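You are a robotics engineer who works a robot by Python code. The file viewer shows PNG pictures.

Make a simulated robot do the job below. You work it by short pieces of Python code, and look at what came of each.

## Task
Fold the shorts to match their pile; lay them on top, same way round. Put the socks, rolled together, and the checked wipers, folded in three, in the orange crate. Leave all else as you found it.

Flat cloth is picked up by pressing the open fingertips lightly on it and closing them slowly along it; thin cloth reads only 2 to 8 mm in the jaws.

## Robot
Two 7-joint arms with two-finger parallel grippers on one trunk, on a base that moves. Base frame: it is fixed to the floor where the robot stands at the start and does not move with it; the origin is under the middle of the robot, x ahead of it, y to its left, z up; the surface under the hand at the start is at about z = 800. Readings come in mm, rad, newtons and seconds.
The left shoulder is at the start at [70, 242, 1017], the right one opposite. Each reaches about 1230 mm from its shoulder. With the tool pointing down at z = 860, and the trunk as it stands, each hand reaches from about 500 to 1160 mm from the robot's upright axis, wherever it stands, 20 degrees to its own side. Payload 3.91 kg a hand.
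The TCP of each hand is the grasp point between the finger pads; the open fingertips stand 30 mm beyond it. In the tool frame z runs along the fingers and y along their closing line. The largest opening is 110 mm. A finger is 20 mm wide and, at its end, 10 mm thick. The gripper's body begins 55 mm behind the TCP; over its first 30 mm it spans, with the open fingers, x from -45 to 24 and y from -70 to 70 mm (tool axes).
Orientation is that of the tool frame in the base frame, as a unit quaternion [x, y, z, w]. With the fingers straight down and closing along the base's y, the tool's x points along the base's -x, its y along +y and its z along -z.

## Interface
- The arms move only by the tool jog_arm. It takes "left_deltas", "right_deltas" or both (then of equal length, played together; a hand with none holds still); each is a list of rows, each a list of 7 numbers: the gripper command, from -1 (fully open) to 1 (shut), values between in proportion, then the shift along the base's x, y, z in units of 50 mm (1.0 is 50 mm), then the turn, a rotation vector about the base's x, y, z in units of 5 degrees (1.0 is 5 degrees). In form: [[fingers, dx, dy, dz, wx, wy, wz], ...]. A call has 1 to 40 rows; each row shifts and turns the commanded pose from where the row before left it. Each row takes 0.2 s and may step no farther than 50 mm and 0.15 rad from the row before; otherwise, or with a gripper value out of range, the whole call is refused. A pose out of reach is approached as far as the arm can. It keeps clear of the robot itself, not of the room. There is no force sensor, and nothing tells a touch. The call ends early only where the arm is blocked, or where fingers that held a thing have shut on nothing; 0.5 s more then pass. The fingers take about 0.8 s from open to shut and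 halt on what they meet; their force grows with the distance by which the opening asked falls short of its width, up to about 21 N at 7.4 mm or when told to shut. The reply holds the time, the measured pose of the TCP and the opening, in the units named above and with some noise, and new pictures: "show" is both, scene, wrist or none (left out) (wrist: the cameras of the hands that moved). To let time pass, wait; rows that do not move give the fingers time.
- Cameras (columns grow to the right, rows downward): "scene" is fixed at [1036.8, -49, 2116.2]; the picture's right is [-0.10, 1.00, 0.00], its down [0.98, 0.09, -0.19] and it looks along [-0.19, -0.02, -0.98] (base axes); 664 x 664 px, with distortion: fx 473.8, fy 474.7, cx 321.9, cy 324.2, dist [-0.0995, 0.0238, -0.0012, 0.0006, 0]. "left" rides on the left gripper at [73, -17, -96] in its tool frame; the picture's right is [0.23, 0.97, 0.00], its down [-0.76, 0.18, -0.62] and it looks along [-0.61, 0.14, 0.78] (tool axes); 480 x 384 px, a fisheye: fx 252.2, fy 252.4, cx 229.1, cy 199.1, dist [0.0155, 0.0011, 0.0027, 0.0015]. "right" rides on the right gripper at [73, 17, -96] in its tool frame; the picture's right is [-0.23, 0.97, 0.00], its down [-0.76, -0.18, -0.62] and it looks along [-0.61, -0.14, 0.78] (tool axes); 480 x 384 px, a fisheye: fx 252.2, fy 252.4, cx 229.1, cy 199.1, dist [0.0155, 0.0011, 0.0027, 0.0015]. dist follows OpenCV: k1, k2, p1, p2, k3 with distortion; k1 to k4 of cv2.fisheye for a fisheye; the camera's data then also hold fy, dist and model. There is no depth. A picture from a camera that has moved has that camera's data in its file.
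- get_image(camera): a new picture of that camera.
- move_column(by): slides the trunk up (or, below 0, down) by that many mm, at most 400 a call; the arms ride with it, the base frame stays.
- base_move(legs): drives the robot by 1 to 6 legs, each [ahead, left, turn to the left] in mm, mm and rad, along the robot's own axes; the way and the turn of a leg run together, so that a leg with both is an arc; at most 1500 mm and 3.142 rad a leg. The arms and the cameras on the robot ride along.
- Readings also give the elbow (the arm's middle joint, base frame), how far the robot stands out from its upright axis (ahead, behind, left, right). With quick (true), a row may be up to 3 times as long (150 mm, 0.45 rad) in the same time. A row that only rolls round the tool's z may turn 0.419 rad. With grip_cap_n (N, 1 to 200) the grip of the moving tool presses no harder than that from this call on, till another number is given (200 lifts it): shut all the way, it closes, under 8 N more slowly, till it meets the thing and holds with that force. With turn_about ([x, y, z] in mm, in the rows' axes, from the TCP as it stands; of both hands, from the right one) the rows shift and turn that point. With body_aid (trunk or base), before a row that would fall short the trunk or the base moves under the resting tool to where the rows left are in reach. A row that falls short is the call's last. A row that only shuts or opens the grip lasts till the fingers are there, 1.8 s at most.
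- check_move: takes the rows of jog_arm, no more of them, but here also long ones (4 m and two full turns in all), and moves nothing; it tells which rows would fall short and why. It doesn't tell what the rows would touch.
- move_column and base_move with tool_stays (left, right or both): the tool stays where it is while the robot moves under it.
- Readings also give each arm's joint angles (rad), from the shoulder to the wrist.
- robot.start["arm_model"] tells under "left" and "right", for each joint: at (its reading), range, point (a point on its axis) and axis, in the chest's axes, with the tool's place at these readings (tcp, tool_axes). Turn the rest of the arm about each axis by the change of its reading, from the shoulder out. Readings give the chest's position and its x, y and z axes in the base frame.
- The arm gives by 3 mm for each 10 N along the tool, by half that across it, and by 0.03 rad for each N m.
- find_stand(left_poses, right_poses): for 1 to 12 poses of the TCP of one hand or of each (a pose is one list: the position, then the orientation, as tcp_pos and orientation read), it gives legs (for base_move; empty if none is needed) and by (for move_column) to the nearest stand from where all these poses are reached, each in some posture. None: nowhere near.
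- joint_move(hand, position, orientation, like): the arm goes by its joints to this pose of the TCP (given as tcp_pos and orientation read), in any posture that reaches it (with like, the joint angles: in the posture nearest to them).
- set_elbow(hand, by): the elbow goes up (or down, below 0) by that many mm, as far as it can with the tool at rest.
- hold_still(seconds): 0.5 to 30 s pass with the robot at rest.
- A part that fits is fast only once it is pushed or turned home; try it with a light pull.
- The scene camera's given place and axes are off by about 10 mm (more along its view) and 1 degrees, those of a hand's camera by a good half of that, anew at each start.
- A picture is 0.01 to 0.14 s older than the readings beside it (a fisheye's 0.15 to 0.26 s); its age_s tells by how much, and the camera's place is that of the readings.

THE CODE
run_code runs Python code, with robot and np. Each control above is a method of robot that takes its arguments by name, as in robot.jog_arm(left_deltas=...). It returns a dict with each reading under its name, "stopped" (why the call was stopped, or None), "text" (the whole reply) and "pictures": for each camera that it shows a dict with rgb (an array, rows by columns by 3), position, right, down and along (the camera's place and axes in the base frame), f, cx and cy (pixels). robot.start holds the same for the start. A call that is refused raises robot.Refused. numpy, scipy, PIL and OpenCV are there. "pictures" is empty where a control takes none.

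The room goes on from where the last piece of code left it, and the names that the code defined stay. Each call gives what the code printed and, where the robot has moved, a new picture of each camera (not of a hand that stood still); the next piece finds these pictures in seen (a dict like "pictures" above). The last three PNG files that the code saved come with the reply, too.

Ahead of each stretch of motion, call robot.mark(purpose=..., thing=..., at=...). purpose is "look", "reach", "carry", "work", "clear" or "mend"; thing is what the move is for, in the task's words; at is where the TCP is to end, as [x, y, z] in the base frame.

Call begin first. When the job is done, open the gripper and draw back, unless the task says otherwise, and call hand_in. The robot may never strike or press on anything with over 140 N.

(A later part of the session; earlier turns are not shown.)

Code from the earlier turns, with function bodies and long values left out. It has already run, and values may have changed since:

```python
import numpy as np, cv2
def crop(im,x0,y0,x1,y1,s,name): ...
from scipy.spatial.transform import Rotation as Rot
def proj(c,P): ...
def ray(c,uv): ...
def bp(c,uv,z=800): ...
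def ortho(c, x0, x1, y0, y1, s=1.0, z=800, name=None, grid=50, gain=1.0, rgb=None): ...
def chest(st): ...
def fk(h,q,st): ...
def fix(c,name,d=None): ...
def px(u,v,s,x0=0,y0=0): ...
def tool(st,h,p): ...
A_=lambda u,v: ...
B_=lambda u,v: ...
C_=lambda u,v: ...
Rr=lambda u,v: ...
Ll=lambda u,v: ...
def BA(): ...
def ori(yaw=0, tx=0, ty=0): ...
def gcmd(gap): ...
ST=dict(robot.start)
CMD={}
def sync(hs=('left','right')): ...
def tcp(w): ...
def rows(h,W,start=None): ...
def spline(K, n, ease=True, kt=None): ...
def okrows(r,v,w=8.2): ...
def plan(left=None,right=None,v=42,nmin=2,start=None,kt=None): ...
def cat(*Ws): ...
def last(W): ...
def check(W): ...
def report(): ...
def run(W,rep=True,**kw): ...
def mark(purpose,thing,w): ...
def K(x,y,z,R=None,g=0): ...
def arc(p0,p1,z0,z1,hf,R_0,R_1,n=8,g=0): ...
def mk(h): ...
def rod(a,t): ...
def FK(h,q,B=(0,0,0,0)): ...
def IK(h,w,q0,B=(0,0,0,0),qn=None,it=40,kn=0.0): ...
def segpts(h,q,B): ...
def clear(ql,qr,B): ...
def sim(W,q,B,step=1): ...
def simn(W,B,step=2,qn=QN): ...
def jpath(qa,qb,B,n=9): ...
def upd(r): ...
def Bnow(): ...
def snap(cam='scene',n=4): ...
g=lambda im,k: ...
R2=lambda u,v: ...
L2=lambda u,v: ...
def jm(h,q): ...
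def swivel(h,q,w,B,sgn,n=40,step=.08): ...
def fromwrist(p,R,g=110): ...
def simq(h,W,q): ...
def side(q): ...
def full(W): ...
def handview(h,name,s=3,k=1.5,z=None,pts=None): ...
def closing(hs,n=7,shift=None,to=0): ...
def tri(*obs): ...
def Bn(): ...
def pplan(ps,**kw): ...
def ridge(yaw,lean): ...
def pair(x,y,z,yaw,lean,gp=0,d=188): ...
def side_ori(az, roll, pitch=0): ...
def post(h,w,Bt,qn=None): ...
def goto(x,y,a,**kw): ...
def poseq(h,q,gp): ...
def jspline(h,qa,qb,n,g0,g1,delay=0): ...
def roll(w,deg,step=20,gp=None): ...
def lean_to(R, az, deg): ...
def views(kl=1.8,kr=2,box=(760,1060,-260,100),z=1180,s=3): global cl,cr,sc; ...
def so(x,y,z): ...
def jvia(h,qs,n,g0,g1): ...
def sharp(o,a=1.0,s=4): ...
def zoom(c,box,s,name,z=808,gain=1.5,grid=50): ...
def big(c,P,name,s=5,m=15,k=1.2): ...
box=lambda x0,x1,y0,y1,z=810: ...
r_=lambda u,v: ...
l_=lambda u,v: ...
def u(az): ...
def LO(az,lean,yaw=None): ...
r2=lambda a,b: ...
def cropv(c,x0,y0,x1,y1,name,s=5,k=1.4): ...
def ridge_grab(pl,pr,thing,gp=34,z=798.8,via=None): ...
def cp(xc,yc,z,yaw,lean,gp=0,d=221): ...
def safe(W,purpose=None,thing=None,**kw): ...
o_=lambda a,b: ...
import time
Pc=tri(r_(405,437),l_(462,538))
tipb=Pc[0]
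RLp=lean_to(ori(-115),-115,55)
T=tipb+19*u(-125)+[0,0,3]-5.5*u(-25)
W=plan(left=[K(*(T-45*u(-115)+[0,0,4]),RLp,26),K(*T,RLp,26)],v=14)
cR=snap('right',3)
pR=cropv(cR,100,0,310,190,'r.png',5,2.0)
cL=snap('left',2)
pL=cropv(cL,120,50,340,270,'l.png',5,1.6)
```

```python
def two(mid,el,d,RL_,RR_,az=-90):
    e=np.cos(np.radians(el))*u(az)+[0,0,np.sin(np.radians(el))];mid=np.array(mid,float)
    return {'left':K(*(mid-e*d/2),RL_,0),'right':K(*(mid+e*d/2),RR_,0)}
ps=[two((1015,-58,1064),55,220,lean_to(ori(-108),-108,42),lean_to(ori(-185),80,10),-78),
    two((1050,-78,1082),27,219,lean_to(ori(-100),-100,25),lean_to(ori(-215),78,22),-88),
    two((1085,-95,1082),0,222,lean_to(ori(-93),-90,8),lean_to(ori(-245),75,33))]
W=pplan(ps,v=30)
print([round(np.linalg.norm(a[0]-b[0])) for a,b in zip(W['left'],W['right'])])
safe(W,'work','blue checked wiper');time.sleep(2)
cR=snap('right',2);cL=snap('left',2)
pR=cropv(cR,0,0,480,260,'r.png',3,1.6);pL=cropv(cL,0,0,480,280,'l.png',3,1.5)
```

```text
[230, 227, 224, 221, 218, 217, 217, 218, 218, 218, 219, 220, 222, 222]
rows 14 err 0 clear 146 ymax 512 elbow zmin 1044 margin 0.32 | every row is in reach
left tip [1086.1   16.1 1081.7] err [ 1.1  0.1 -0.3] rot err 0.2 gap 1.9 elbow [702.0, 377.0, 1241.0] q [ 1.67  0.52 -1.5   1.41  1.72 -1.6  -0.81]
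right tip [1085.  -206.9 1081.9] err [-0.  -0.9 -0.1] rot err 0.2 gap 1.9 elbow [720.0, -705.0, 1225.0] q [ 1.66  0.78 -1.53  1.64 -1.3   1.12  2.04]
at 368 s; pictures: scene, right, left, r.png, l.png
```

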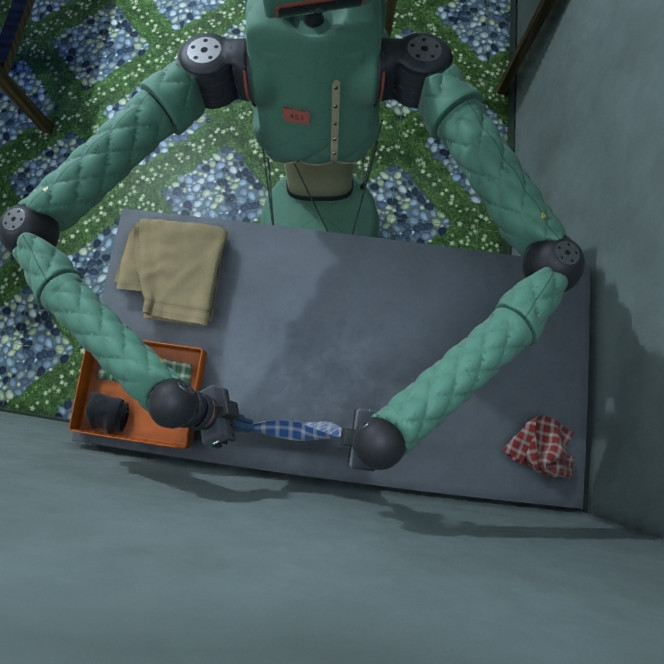

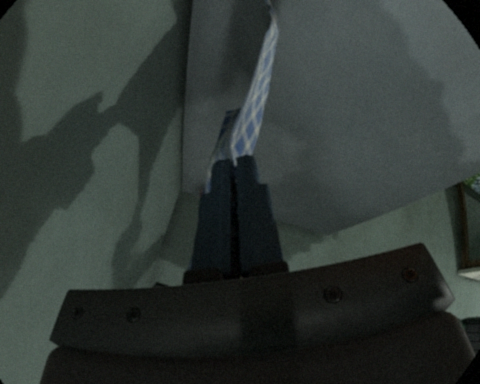

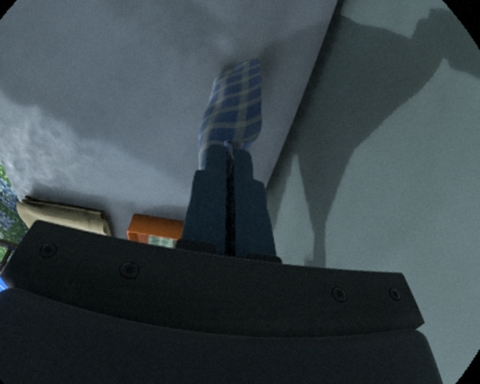

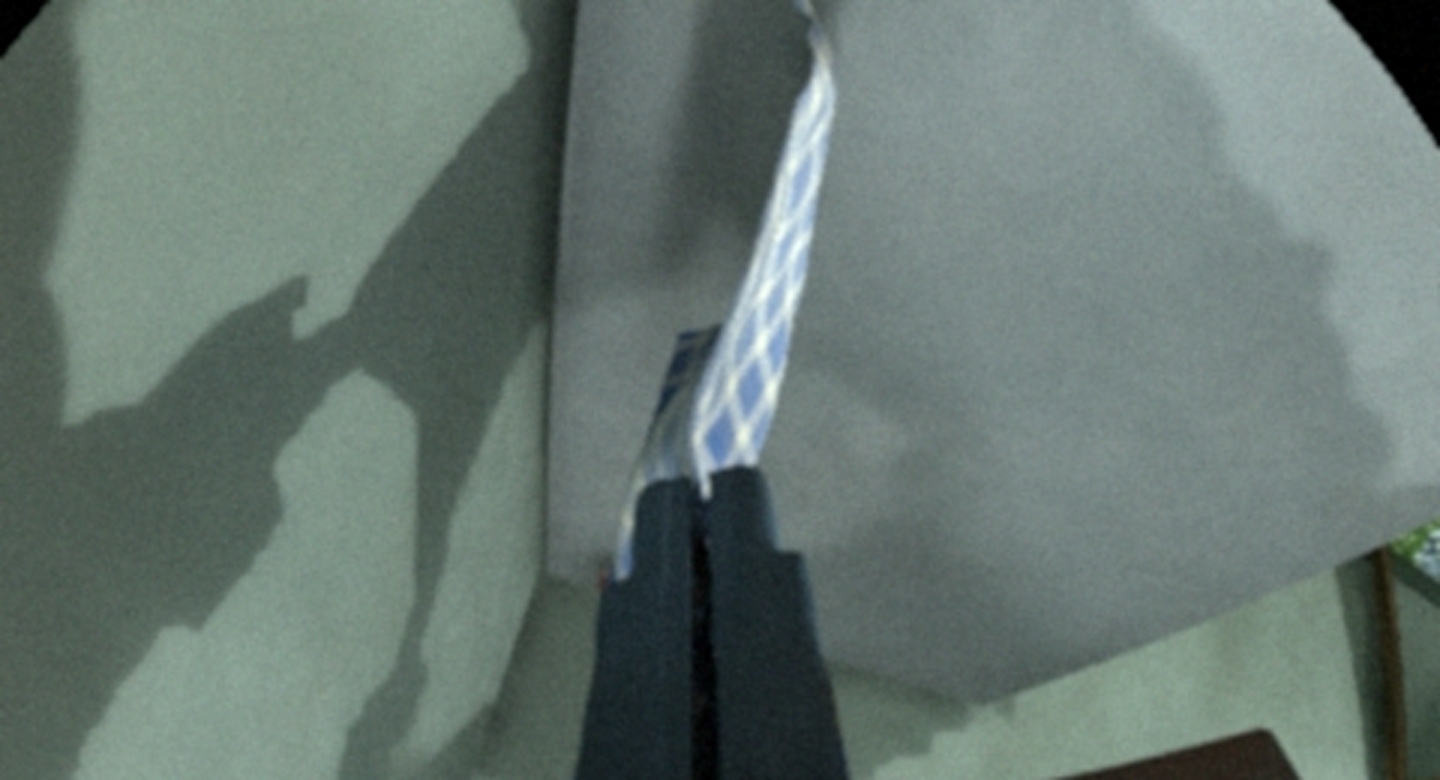

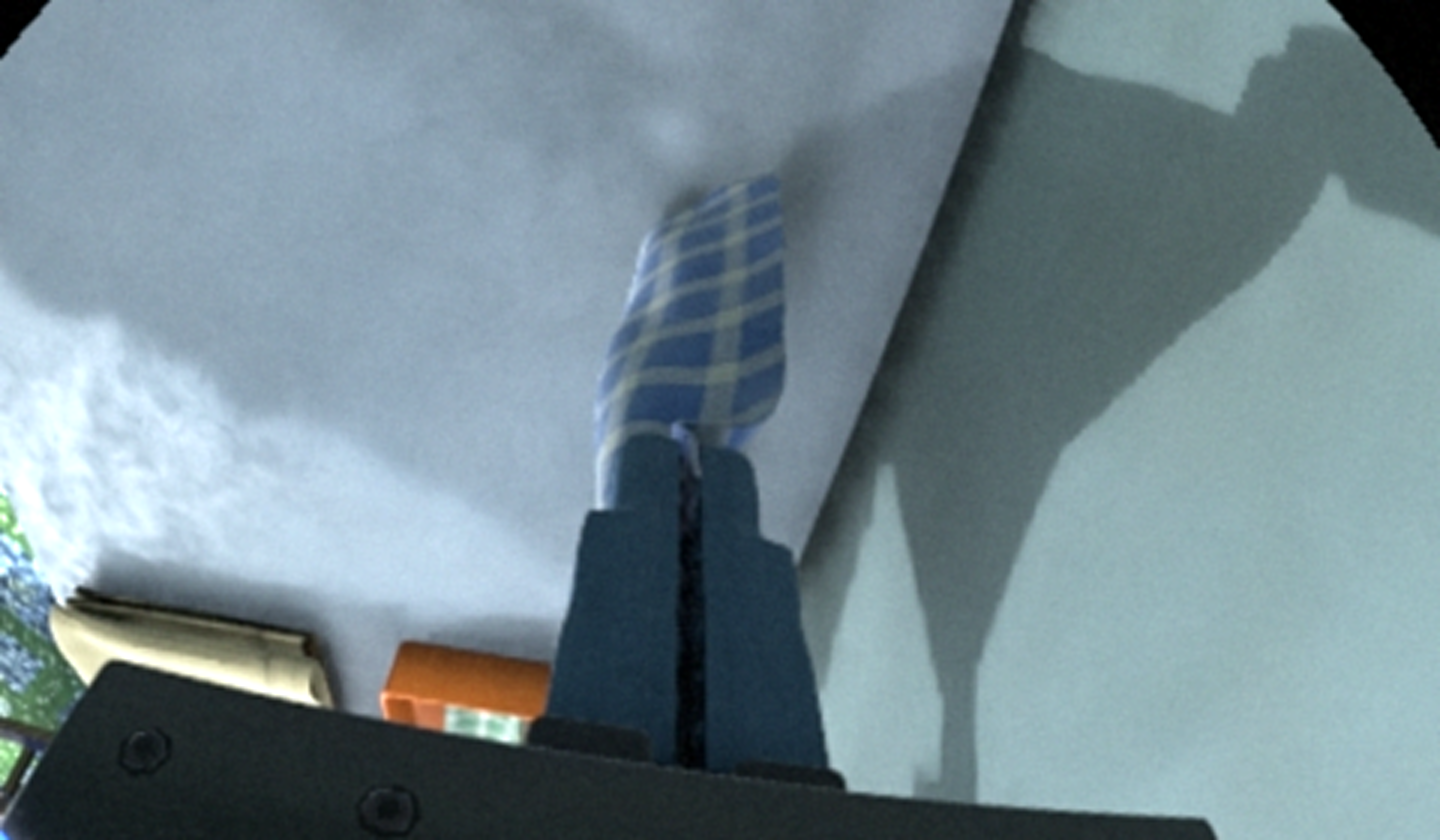

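```python
RLe=lean_to(ori(-102),-14,38);RRe=lean_to(ori(-228),44,42)
W=plan(right=[K(1076,-207,1050,CMD['right'][1],0),K(950,-208,933,lean_to(ori(-237),58,37),0),K(822,-208,816,RRe,0)],
       left=[K(1076,17,1050,CMD['left'][1],0),K(950,18,933,lean_to(ori(-97),-22,22),0),K(822,18,816,RLe,0)],v=27)
safe(W,'work','blue checked wiper')
cS=snap('scene',4);ortho(cS,720,1160,-330,150,2.2,z=803,name='o.png',gain=1.4)
```

```text
rows 19 err 0 clear 178 ymax 589 elbow zmin 1084 margin 0.18 | every row is in reach
left tip [822.7  18.8 815.3] err [ 0.7  0.8 -0.7] rot err 0.2 gap 1.9 elbow [556.0, 526.0, 1086.0] q [ 1.31  0.9  -1.74  2.32  0.53 -1.18 -0.22]
right tip [ 821.5 -207.8  816.4] err [-0.5  0.2  0.4] rot err 0.6 gap 1.9 elbow [628.0, -793.0, 1091.0] q [ 1.28  1.   -1.74  2.34 -2.57  0.88  2.58]
at 372 s; pictures: scene, right, left, o.png
```

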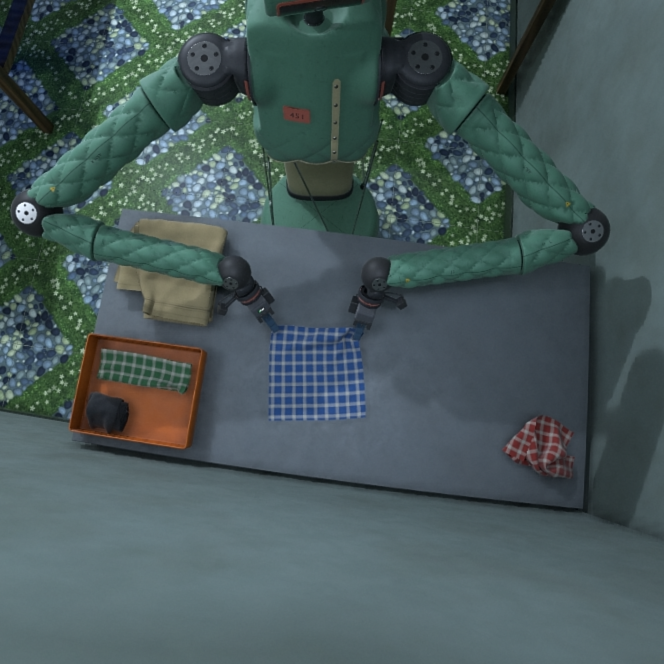

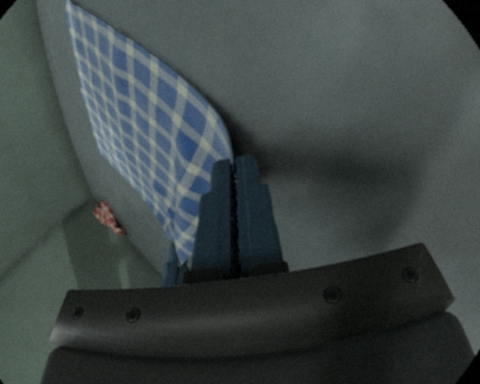

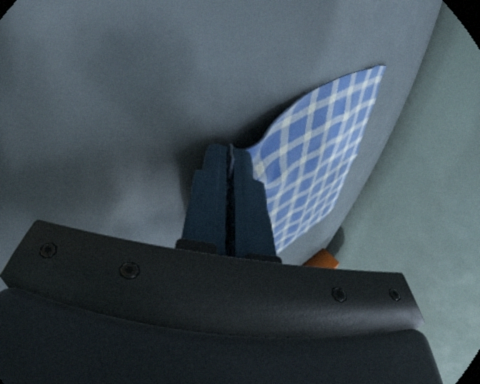

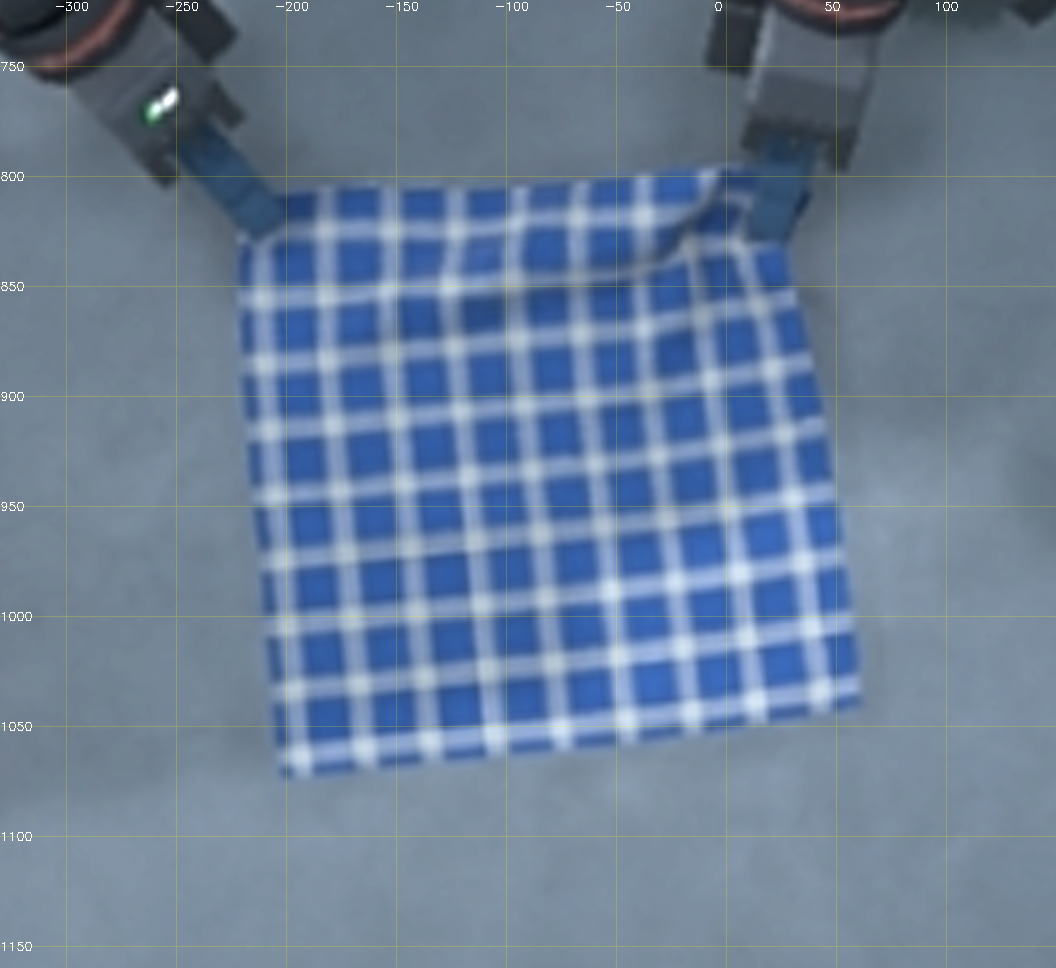

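```python
W=plan(right=[K(820,-209,814,RRe,0)],left=[K(806,23,814,RLe,0)],v=10)
W2=plan(right=[K(817,-212,817,RRe,16),K(799,-228,828,RRe,20),K(810,-222,868,lean_to(ori(-240),44,25),26)],
        left=[K(802,24,817,RLe,16),K(780,29,828,RLe,20),K(795,28,868,lean_to(ori(-95),-14,22),26)],start=last(W),v=22,kt=[0,3,5,8])
q=full(cat(W,W2))
if 'every row' in check(cat(W,W2)):
    run(W,rep=False);mark('clear','blue checked wiper',W2['left'][-1]);run(W2)
cS=snap('scene',4);ortho(cS,720,1160,-330,150,2.2,z=801,name='o.png',gain=1.4)
```

```text
rows 11 err 0 clear 181 ymax 605 elbow zmin 1080 margin 0.10 | every row is in reach
left tip [795.7  28.  867.3] err [ 0.7 -0.  -0.7] rot err 0.1 gap 25.9 elbow [569.0, 525.0, 1131.0] q [ 1.43  0.89 -1.68  2.33  0.99 -1.32 -0.23]
right tip [ 809.1 -222.3  868.3] err [-0.9 -0.3  0.3] rot err 0.2 gap 25.9 elbow [655.0, -778.0, 1140.0] q [ 1.44  0.96 -1.7   2.34 -2.1   1.13  2.62]
at 376 s; pictures: scene, right, left, o.png
```

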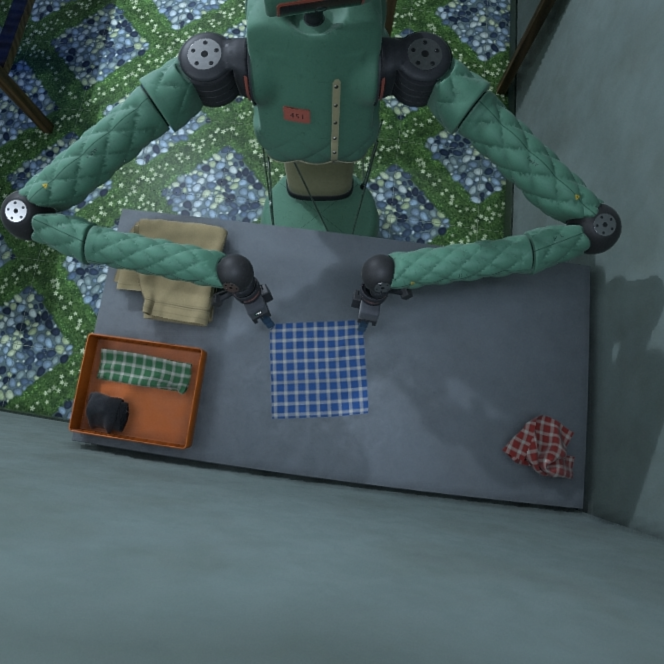

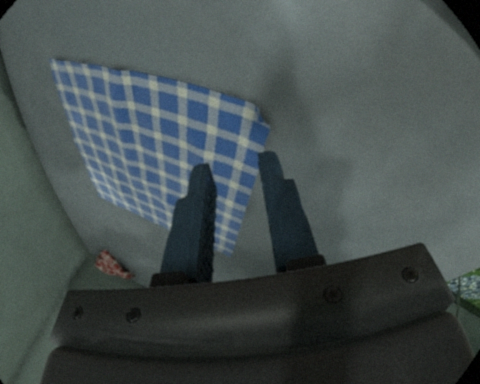

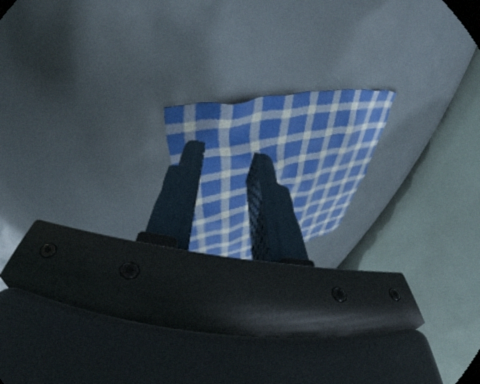

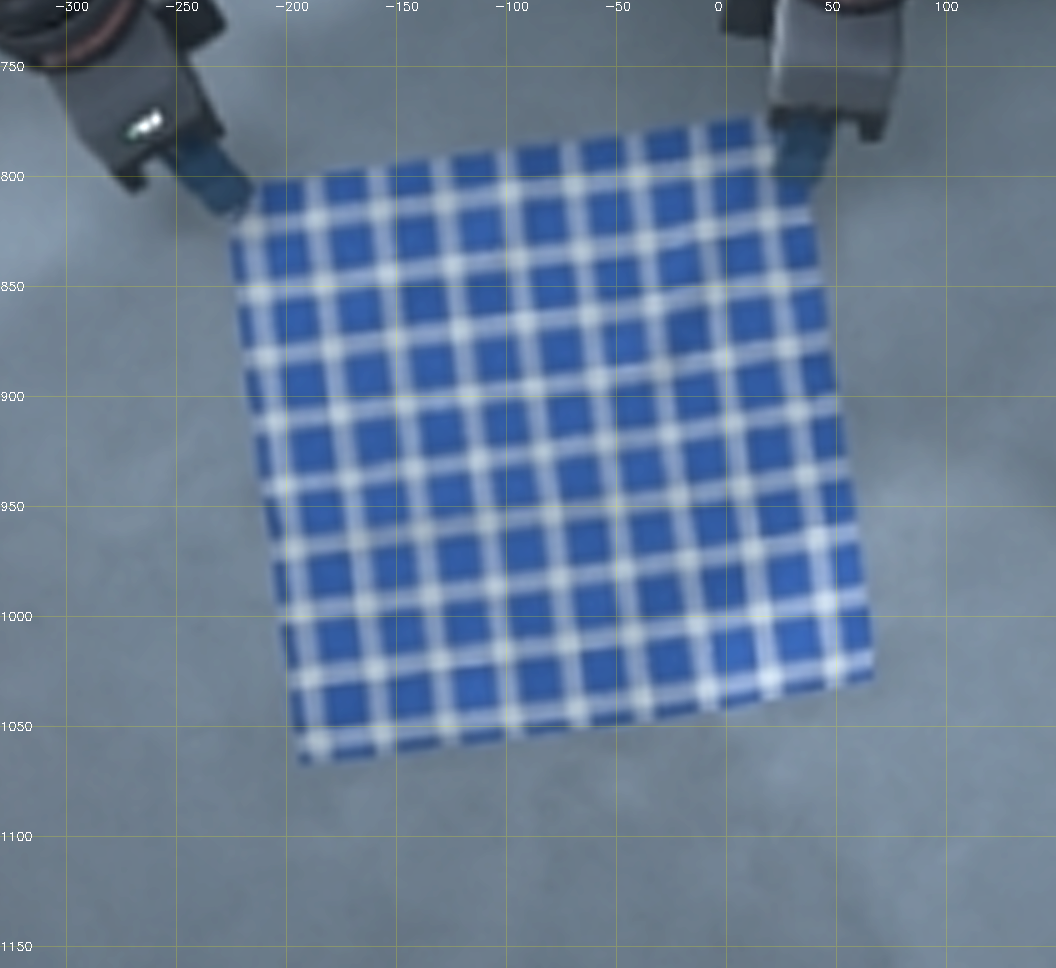

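```python
RF=-180
def ridge(yaw,lean): return {h:Rot.from_euler('z',yaw,degrees=True)*ori(-90+(RF if h=='right' else 0),0,-lean) for h in('left','right')}
W=ridge_grab((947.9,35),(980.7,-182.5),'blue')
if safe(W,'reach','blue checked wiper'):
    handview('right','r.png',2.5,1.6);handview('left','l.png',2.5,1.4)
```

```text
yaw 8.6 d 220.0
rows 13 err 0 clear 116 ymax 586 elbow zmin 1108 margin 0.19 | every row is in reach
left tip [949.3  35.1 801.5] err [1.4 0.1 2.7] rot err 0.2 gap 32.0 elbow [656.0, 438.0, 1114.0] q [ 1.41  0.66 -1.66  1.76  1.4  -1.41 -0.39]
right tip [ 980.  -182.   801.3] err [-0.7  0.5  2.5] rot err 0.3 gap 34.2 elbow [765.0, -629.0, 1132.0] q [ 1.46  0.62 -1.72  1.73 -1.7   1.36  2.63]
at 380 s; pictures: scene, right, left, r.png, l.png
```

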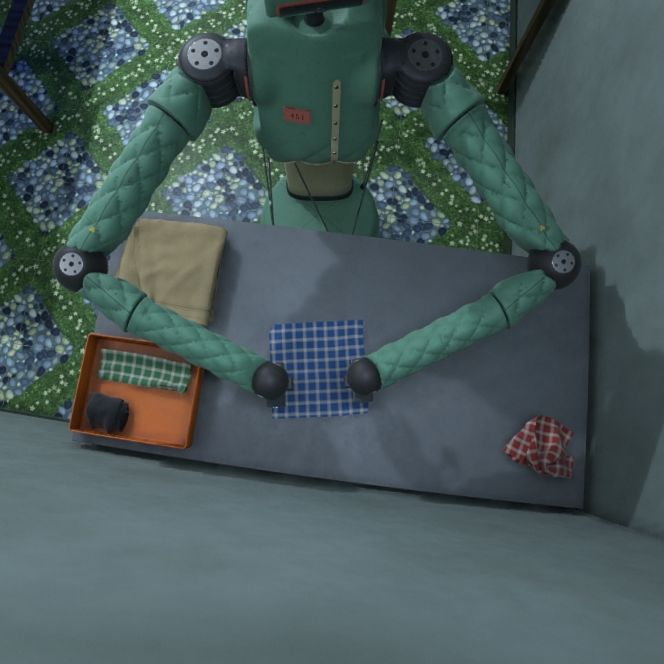

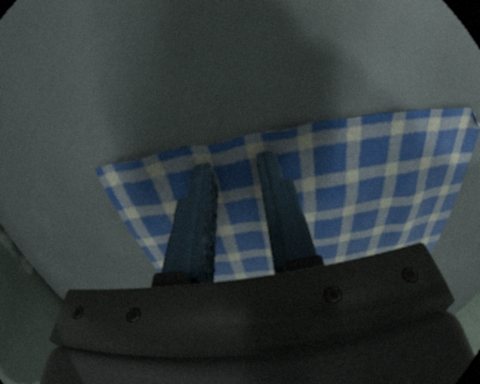

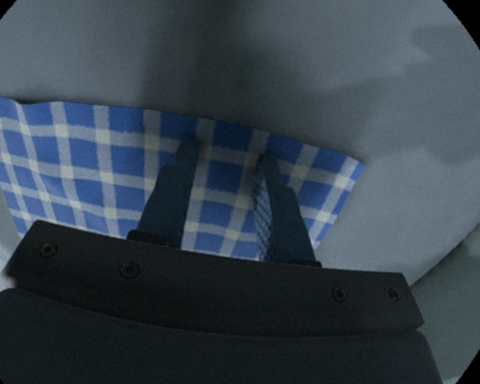

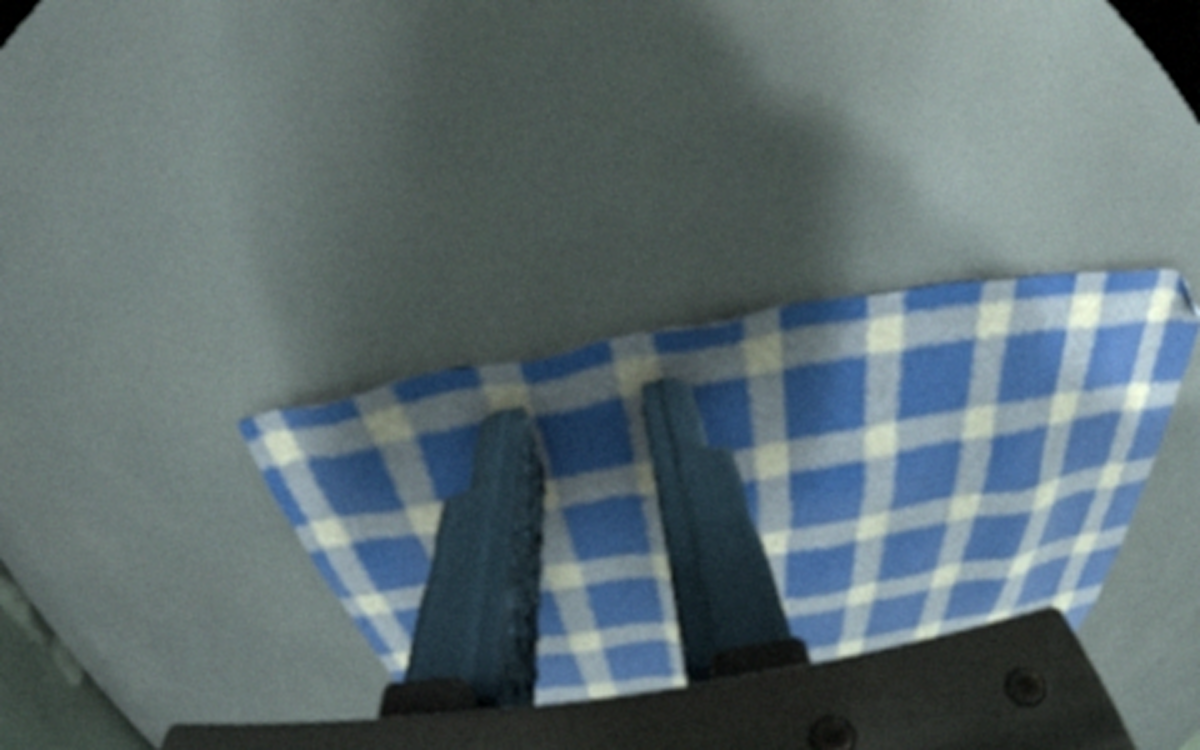

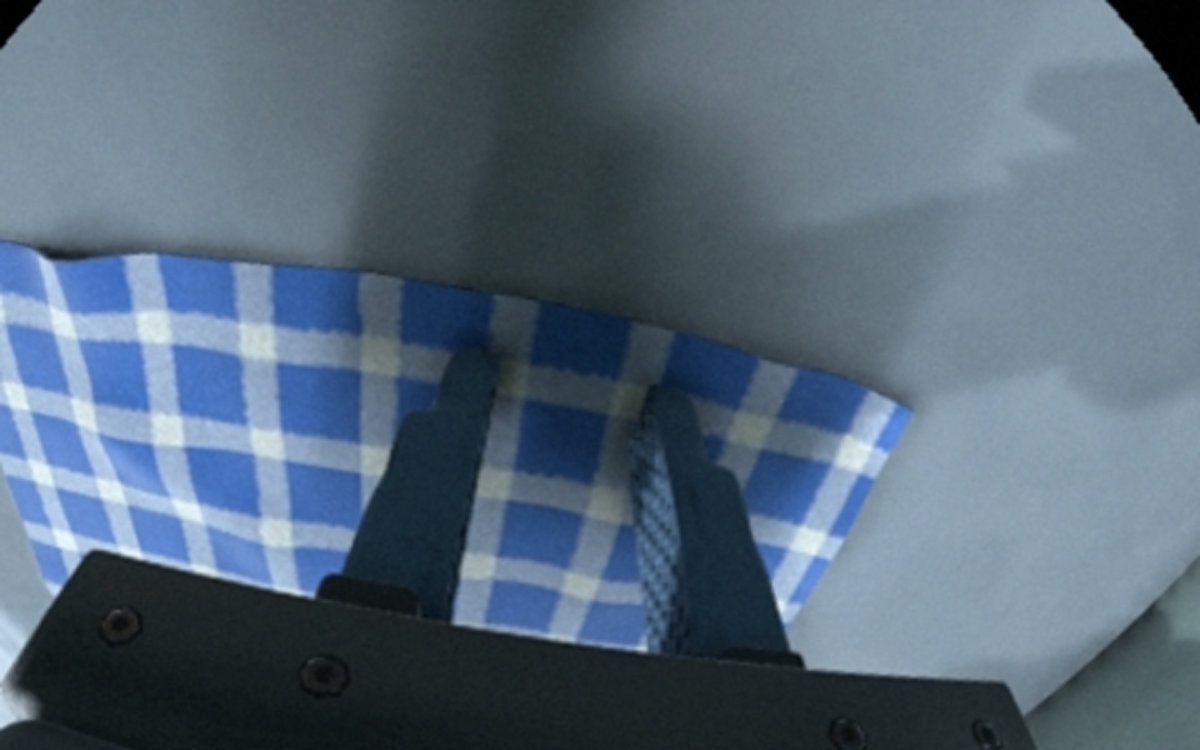

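```python
mark('work','blue checked wiper',CMD['left'])
run(closing(['left','right'],7,shift={'left':[0,0,.6],'right':[0,0,.6]}))
if min(ST['left_finger_gap'],ST['right_finger_gap'])>1.5:
    W=pplan([cp(956,-75,860,8,0),cp(950,-130,1000,6,0),cp(985,-300,1058,2,0),cp(1008,-480,1055,-2,0),cp(1009,-560,1035,-2.5,0),cp(1009,-566,1002,-2.5,0)],v=40)
    safe(W,'carry','blue checked wiper');time.sleep(1)
    cR=snap('right',2);cL=snap('left',2)
    pR=cropv(cR,80,0,400,240,'r.png',4,1.6);pL=cropv(cL,80,20,400,260,'l.png',4,1.5)
```

```text
left tip [949.6  35.2 801.6] err [1.7 0.2 2.2] rot err 0.3 gap 1.9 elbow [656.0, 438.0, 1114.0] q [ 1.41  0.66 -1.66  1.76  1.4  -1.41 -0.39]
right tip [ 980.5 -181.8  801.3] err [-0.2  0.7  1.9] rot err 0.2 gap 5.4 elbow [765.0, -628.0, 1132.0] q [ 1.46  0.62 -1.72  1.73 -1.7   1.36  2.64]
rows 23 err 0 clear 116 ymax 510 elbow zmin 1111 margin 0.18 | every row is in reach
left tip [1014.7 -454.7 1001.1] err [ 0.9  1.  -0.9] rot err 0.3 gap 1.6 elbow [773.0, -4.0, 1213.0] q [ 1.62 -0.21 -1.55  1.05  1.6  -1.6  -0.44]
right tip [1004.  -675.3 1002.2] err [-0.1  1.1  0.2] rot err 0.5 gap 1.9 elbow [533.0, -867.0, 1206.0] q [ 1.66  1.25 -1.6   1.64 -1.54  1.62  2.09]
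at 395 s; pictures: scene, right, left, r.png, l.png
```

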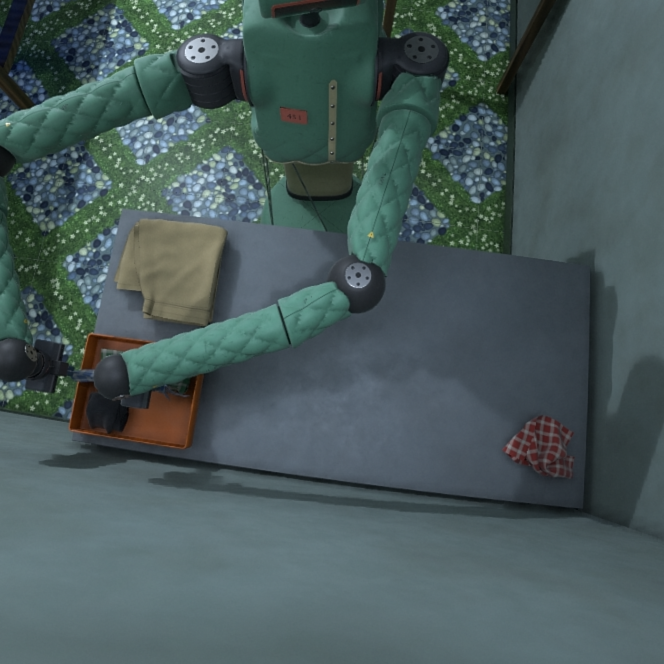

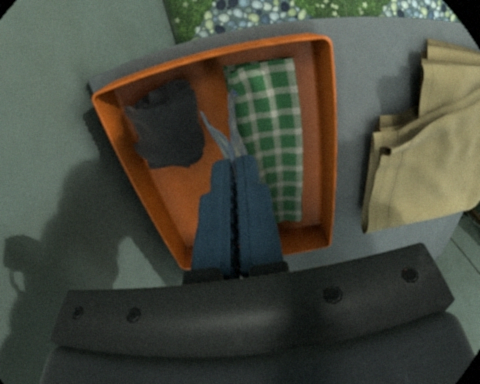

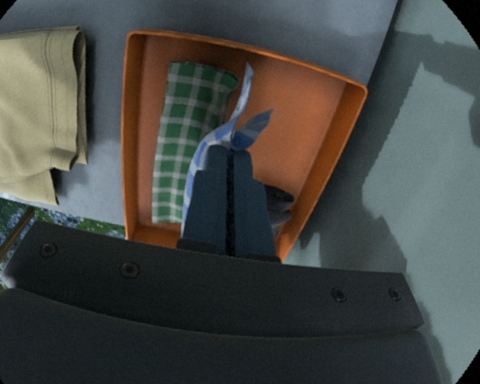

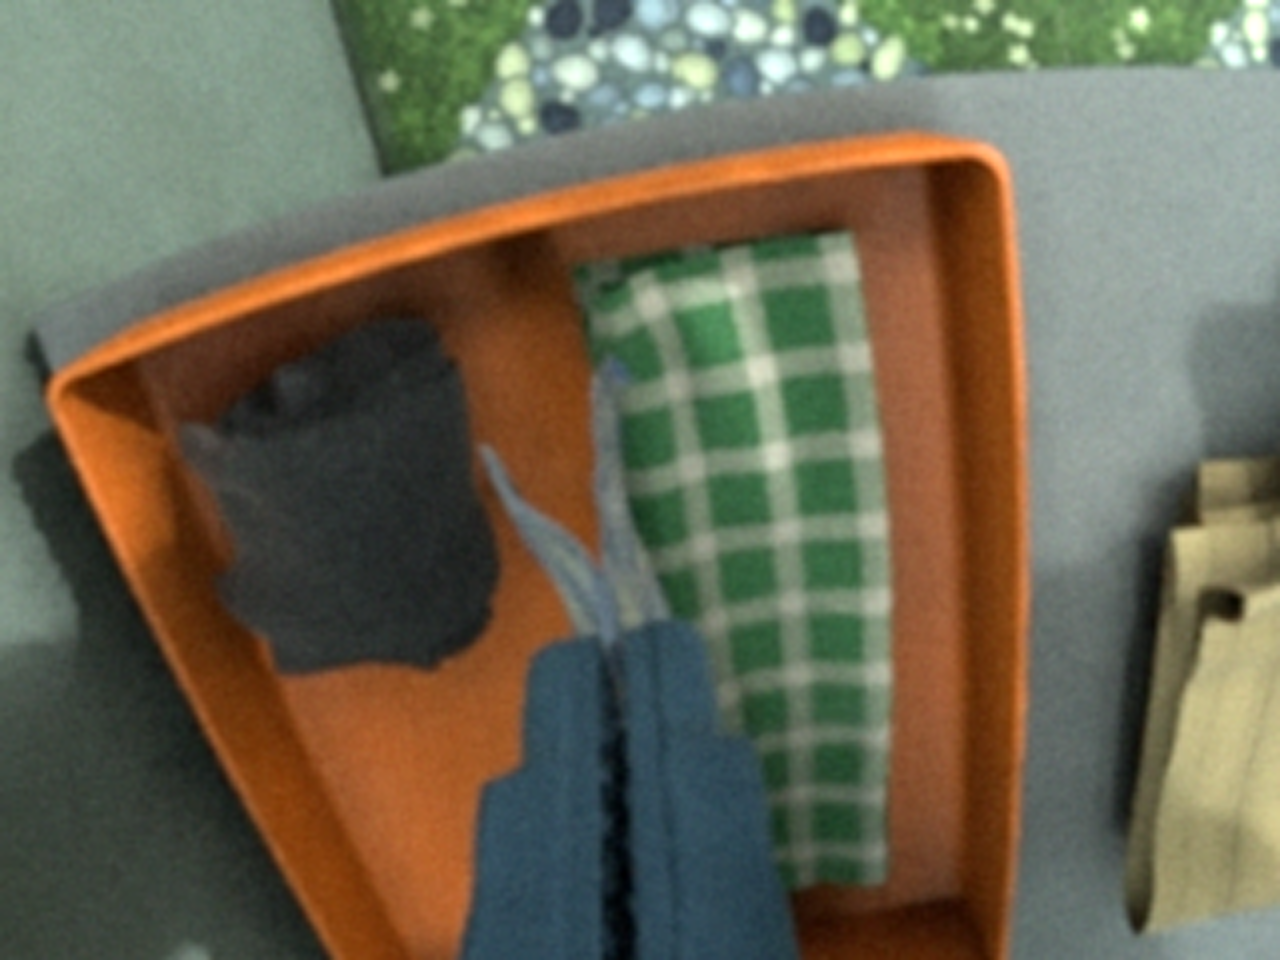

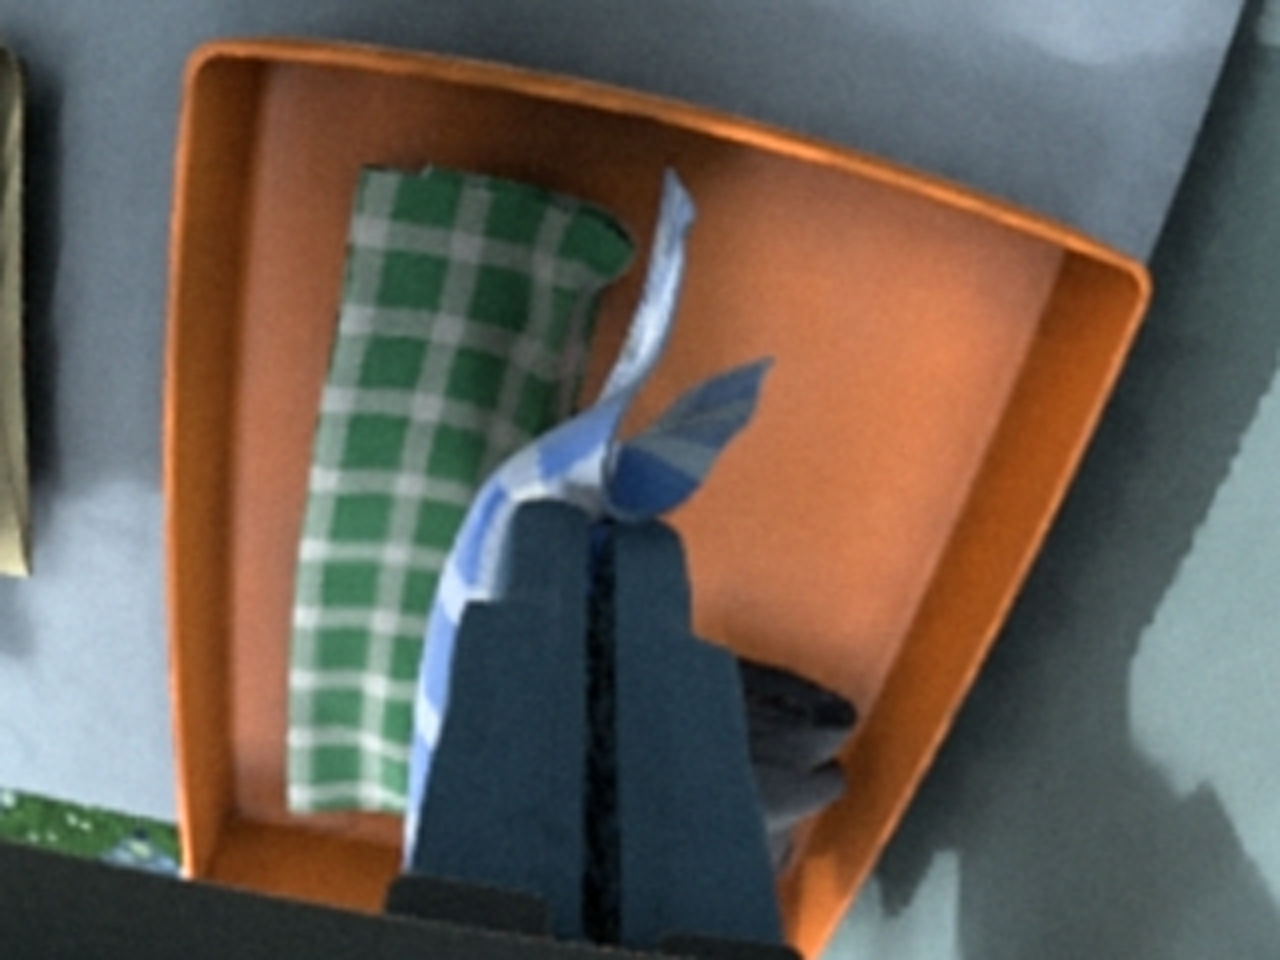

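```python
print('B corners',bp(cL,px(670,170,*pL),825),bp(cR,px(612,360,*pR),835),'A corners',bp(cL,px(772,358,*pL),925),bp(cR,px(485,447,*pR),930))
# green crossings, middle stripe: index from right end
Rm=[(737,290),(762,370),(777,455),(787,535),(793,608),(797,675),(800,738),(803,795),(805,847)]
Lm=[(372,790),(372,740),(375,685),(383,622),(395,558),(408,487),(425,408),(447,327),(468,243)]
for a,b in zip(Rm,Lm): print(tri(r_(*a),l_(*b)))
print('near',tri(r_(872,525),l_(313,552)),tri(r_(855,232),l_(288,812)),tri(r_(885,885),l_(362,168)))
pL2=cropv(cL,185,90,290,190,'l.png',10,1.6)
```

```text
B corners [[1031.19 -419.07  825.  ]] [[ 999.09 -681.49  835.  ]] A corners [[1049.93 -440.67  925.  ]] [[1023.39 -694.62  930.  ]]
(array([ 959.2, -687.4,  807.3]), [1.4, 1.4])
(array([ 957.4, -660. ,  806.2]), [2.0, 2.0])
(array([ 957.9, -630.7,  806.8]), [1.6, 1.6])
(array([ 959.6, -600.9,  805.8]), [1.4, 1.4])
(array([ 962.3, -572.3,  805.8]), [1.5, 1.5])
(array([ 964.9, -543.4,  804.9]), [1.2, 1.2])
(array([ 967.9, -513.5,  803.7]), [1.1, 1.1])
(array([ 971.3, -484.3,  803. ]), [1.7, 1.7])
(array([ 974.3, -455.4,  802.7]), [1.8, 1.8])
near (array([ 926.3, -587.5,  784.3]), [2.0, 2.0]) (array([ 922.6, -699.7,  816.1]), [2.2, 2.2]) (array([ 941.8, -433.6,  813.8]), [0.4, 0.4])
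at 395 s; pictures: l.png
```

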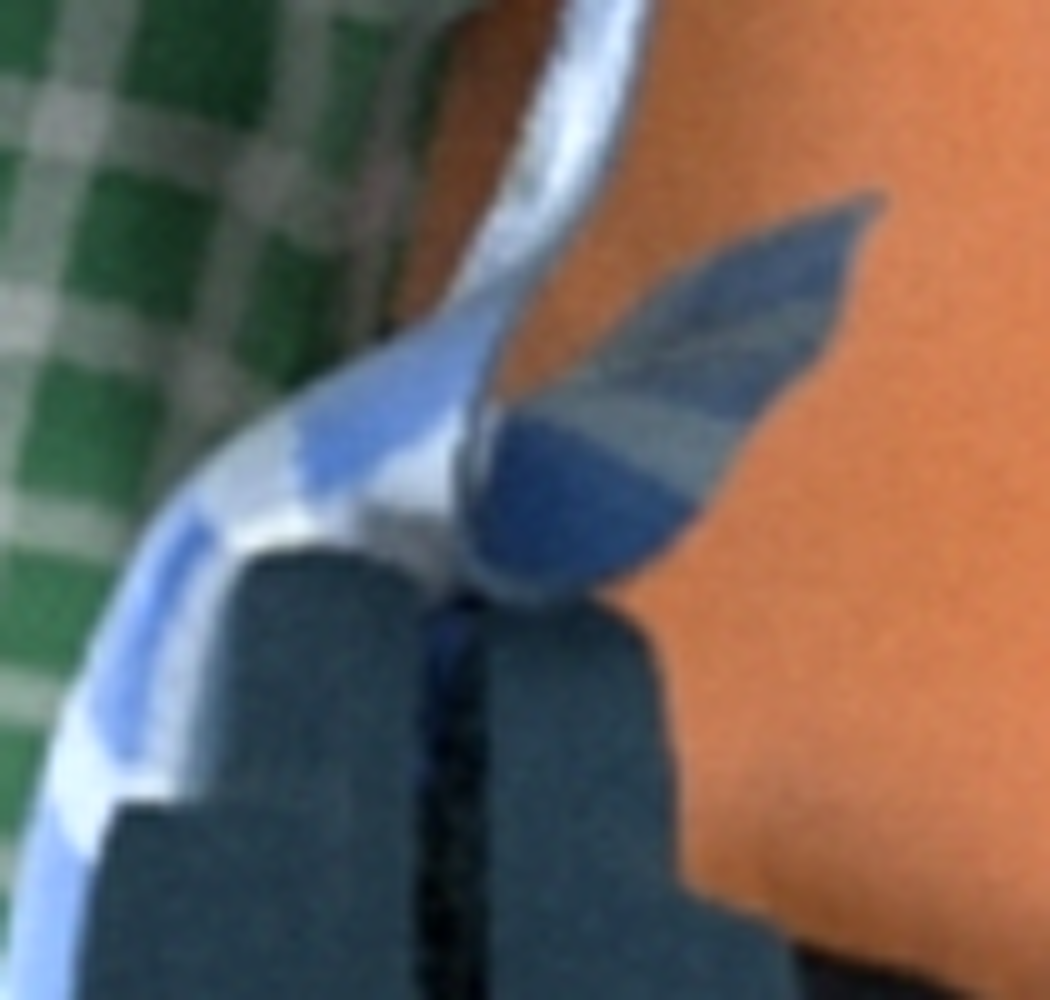

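```python
W=pplan([cp(1012,-569,978,-1,0),cp(966,-569,936,-1,-6),cp(926,-569,902,-1,-18),cp(914,-569,892,-1.5,-24),cp(913,-569,880,-1.5,-25)],v=18)
safe(W,'work','blue checked wiper')
cR=snap('right',3);cL=snap('left',3)
pR=cropv(cR,60,40,320,240,'r.png',5,1.8);pL=cropv(cL,150,60,410,260,'l.png',5,1.8)
```

```text
rows 15 err 0 clear 117 ymax 161 elbow zmin 1102 margin 0.17 | every row is in reach
left tip [ 917.1 -457.5  879.6] err [ 1.2  1.1 -0.4] rot err 0.2 gap 1.6 elbow [766.0, -11.0, 1110.0] q [ 1.42 -0.22 -1.55  1.03  1.8  -1.71 -0.41]
right tip [ 909.1 -679.4  880. ] err [-1.  0. -0.] rot err 0.3 gap 1.9 elbow [536.0, -865.0, 1177.0] q [ 1.54  1.24 -1.72  1.62 -1.39  1.78  2.07]
at 399 s; pictures: scene, right, left, r.png, l.png
```

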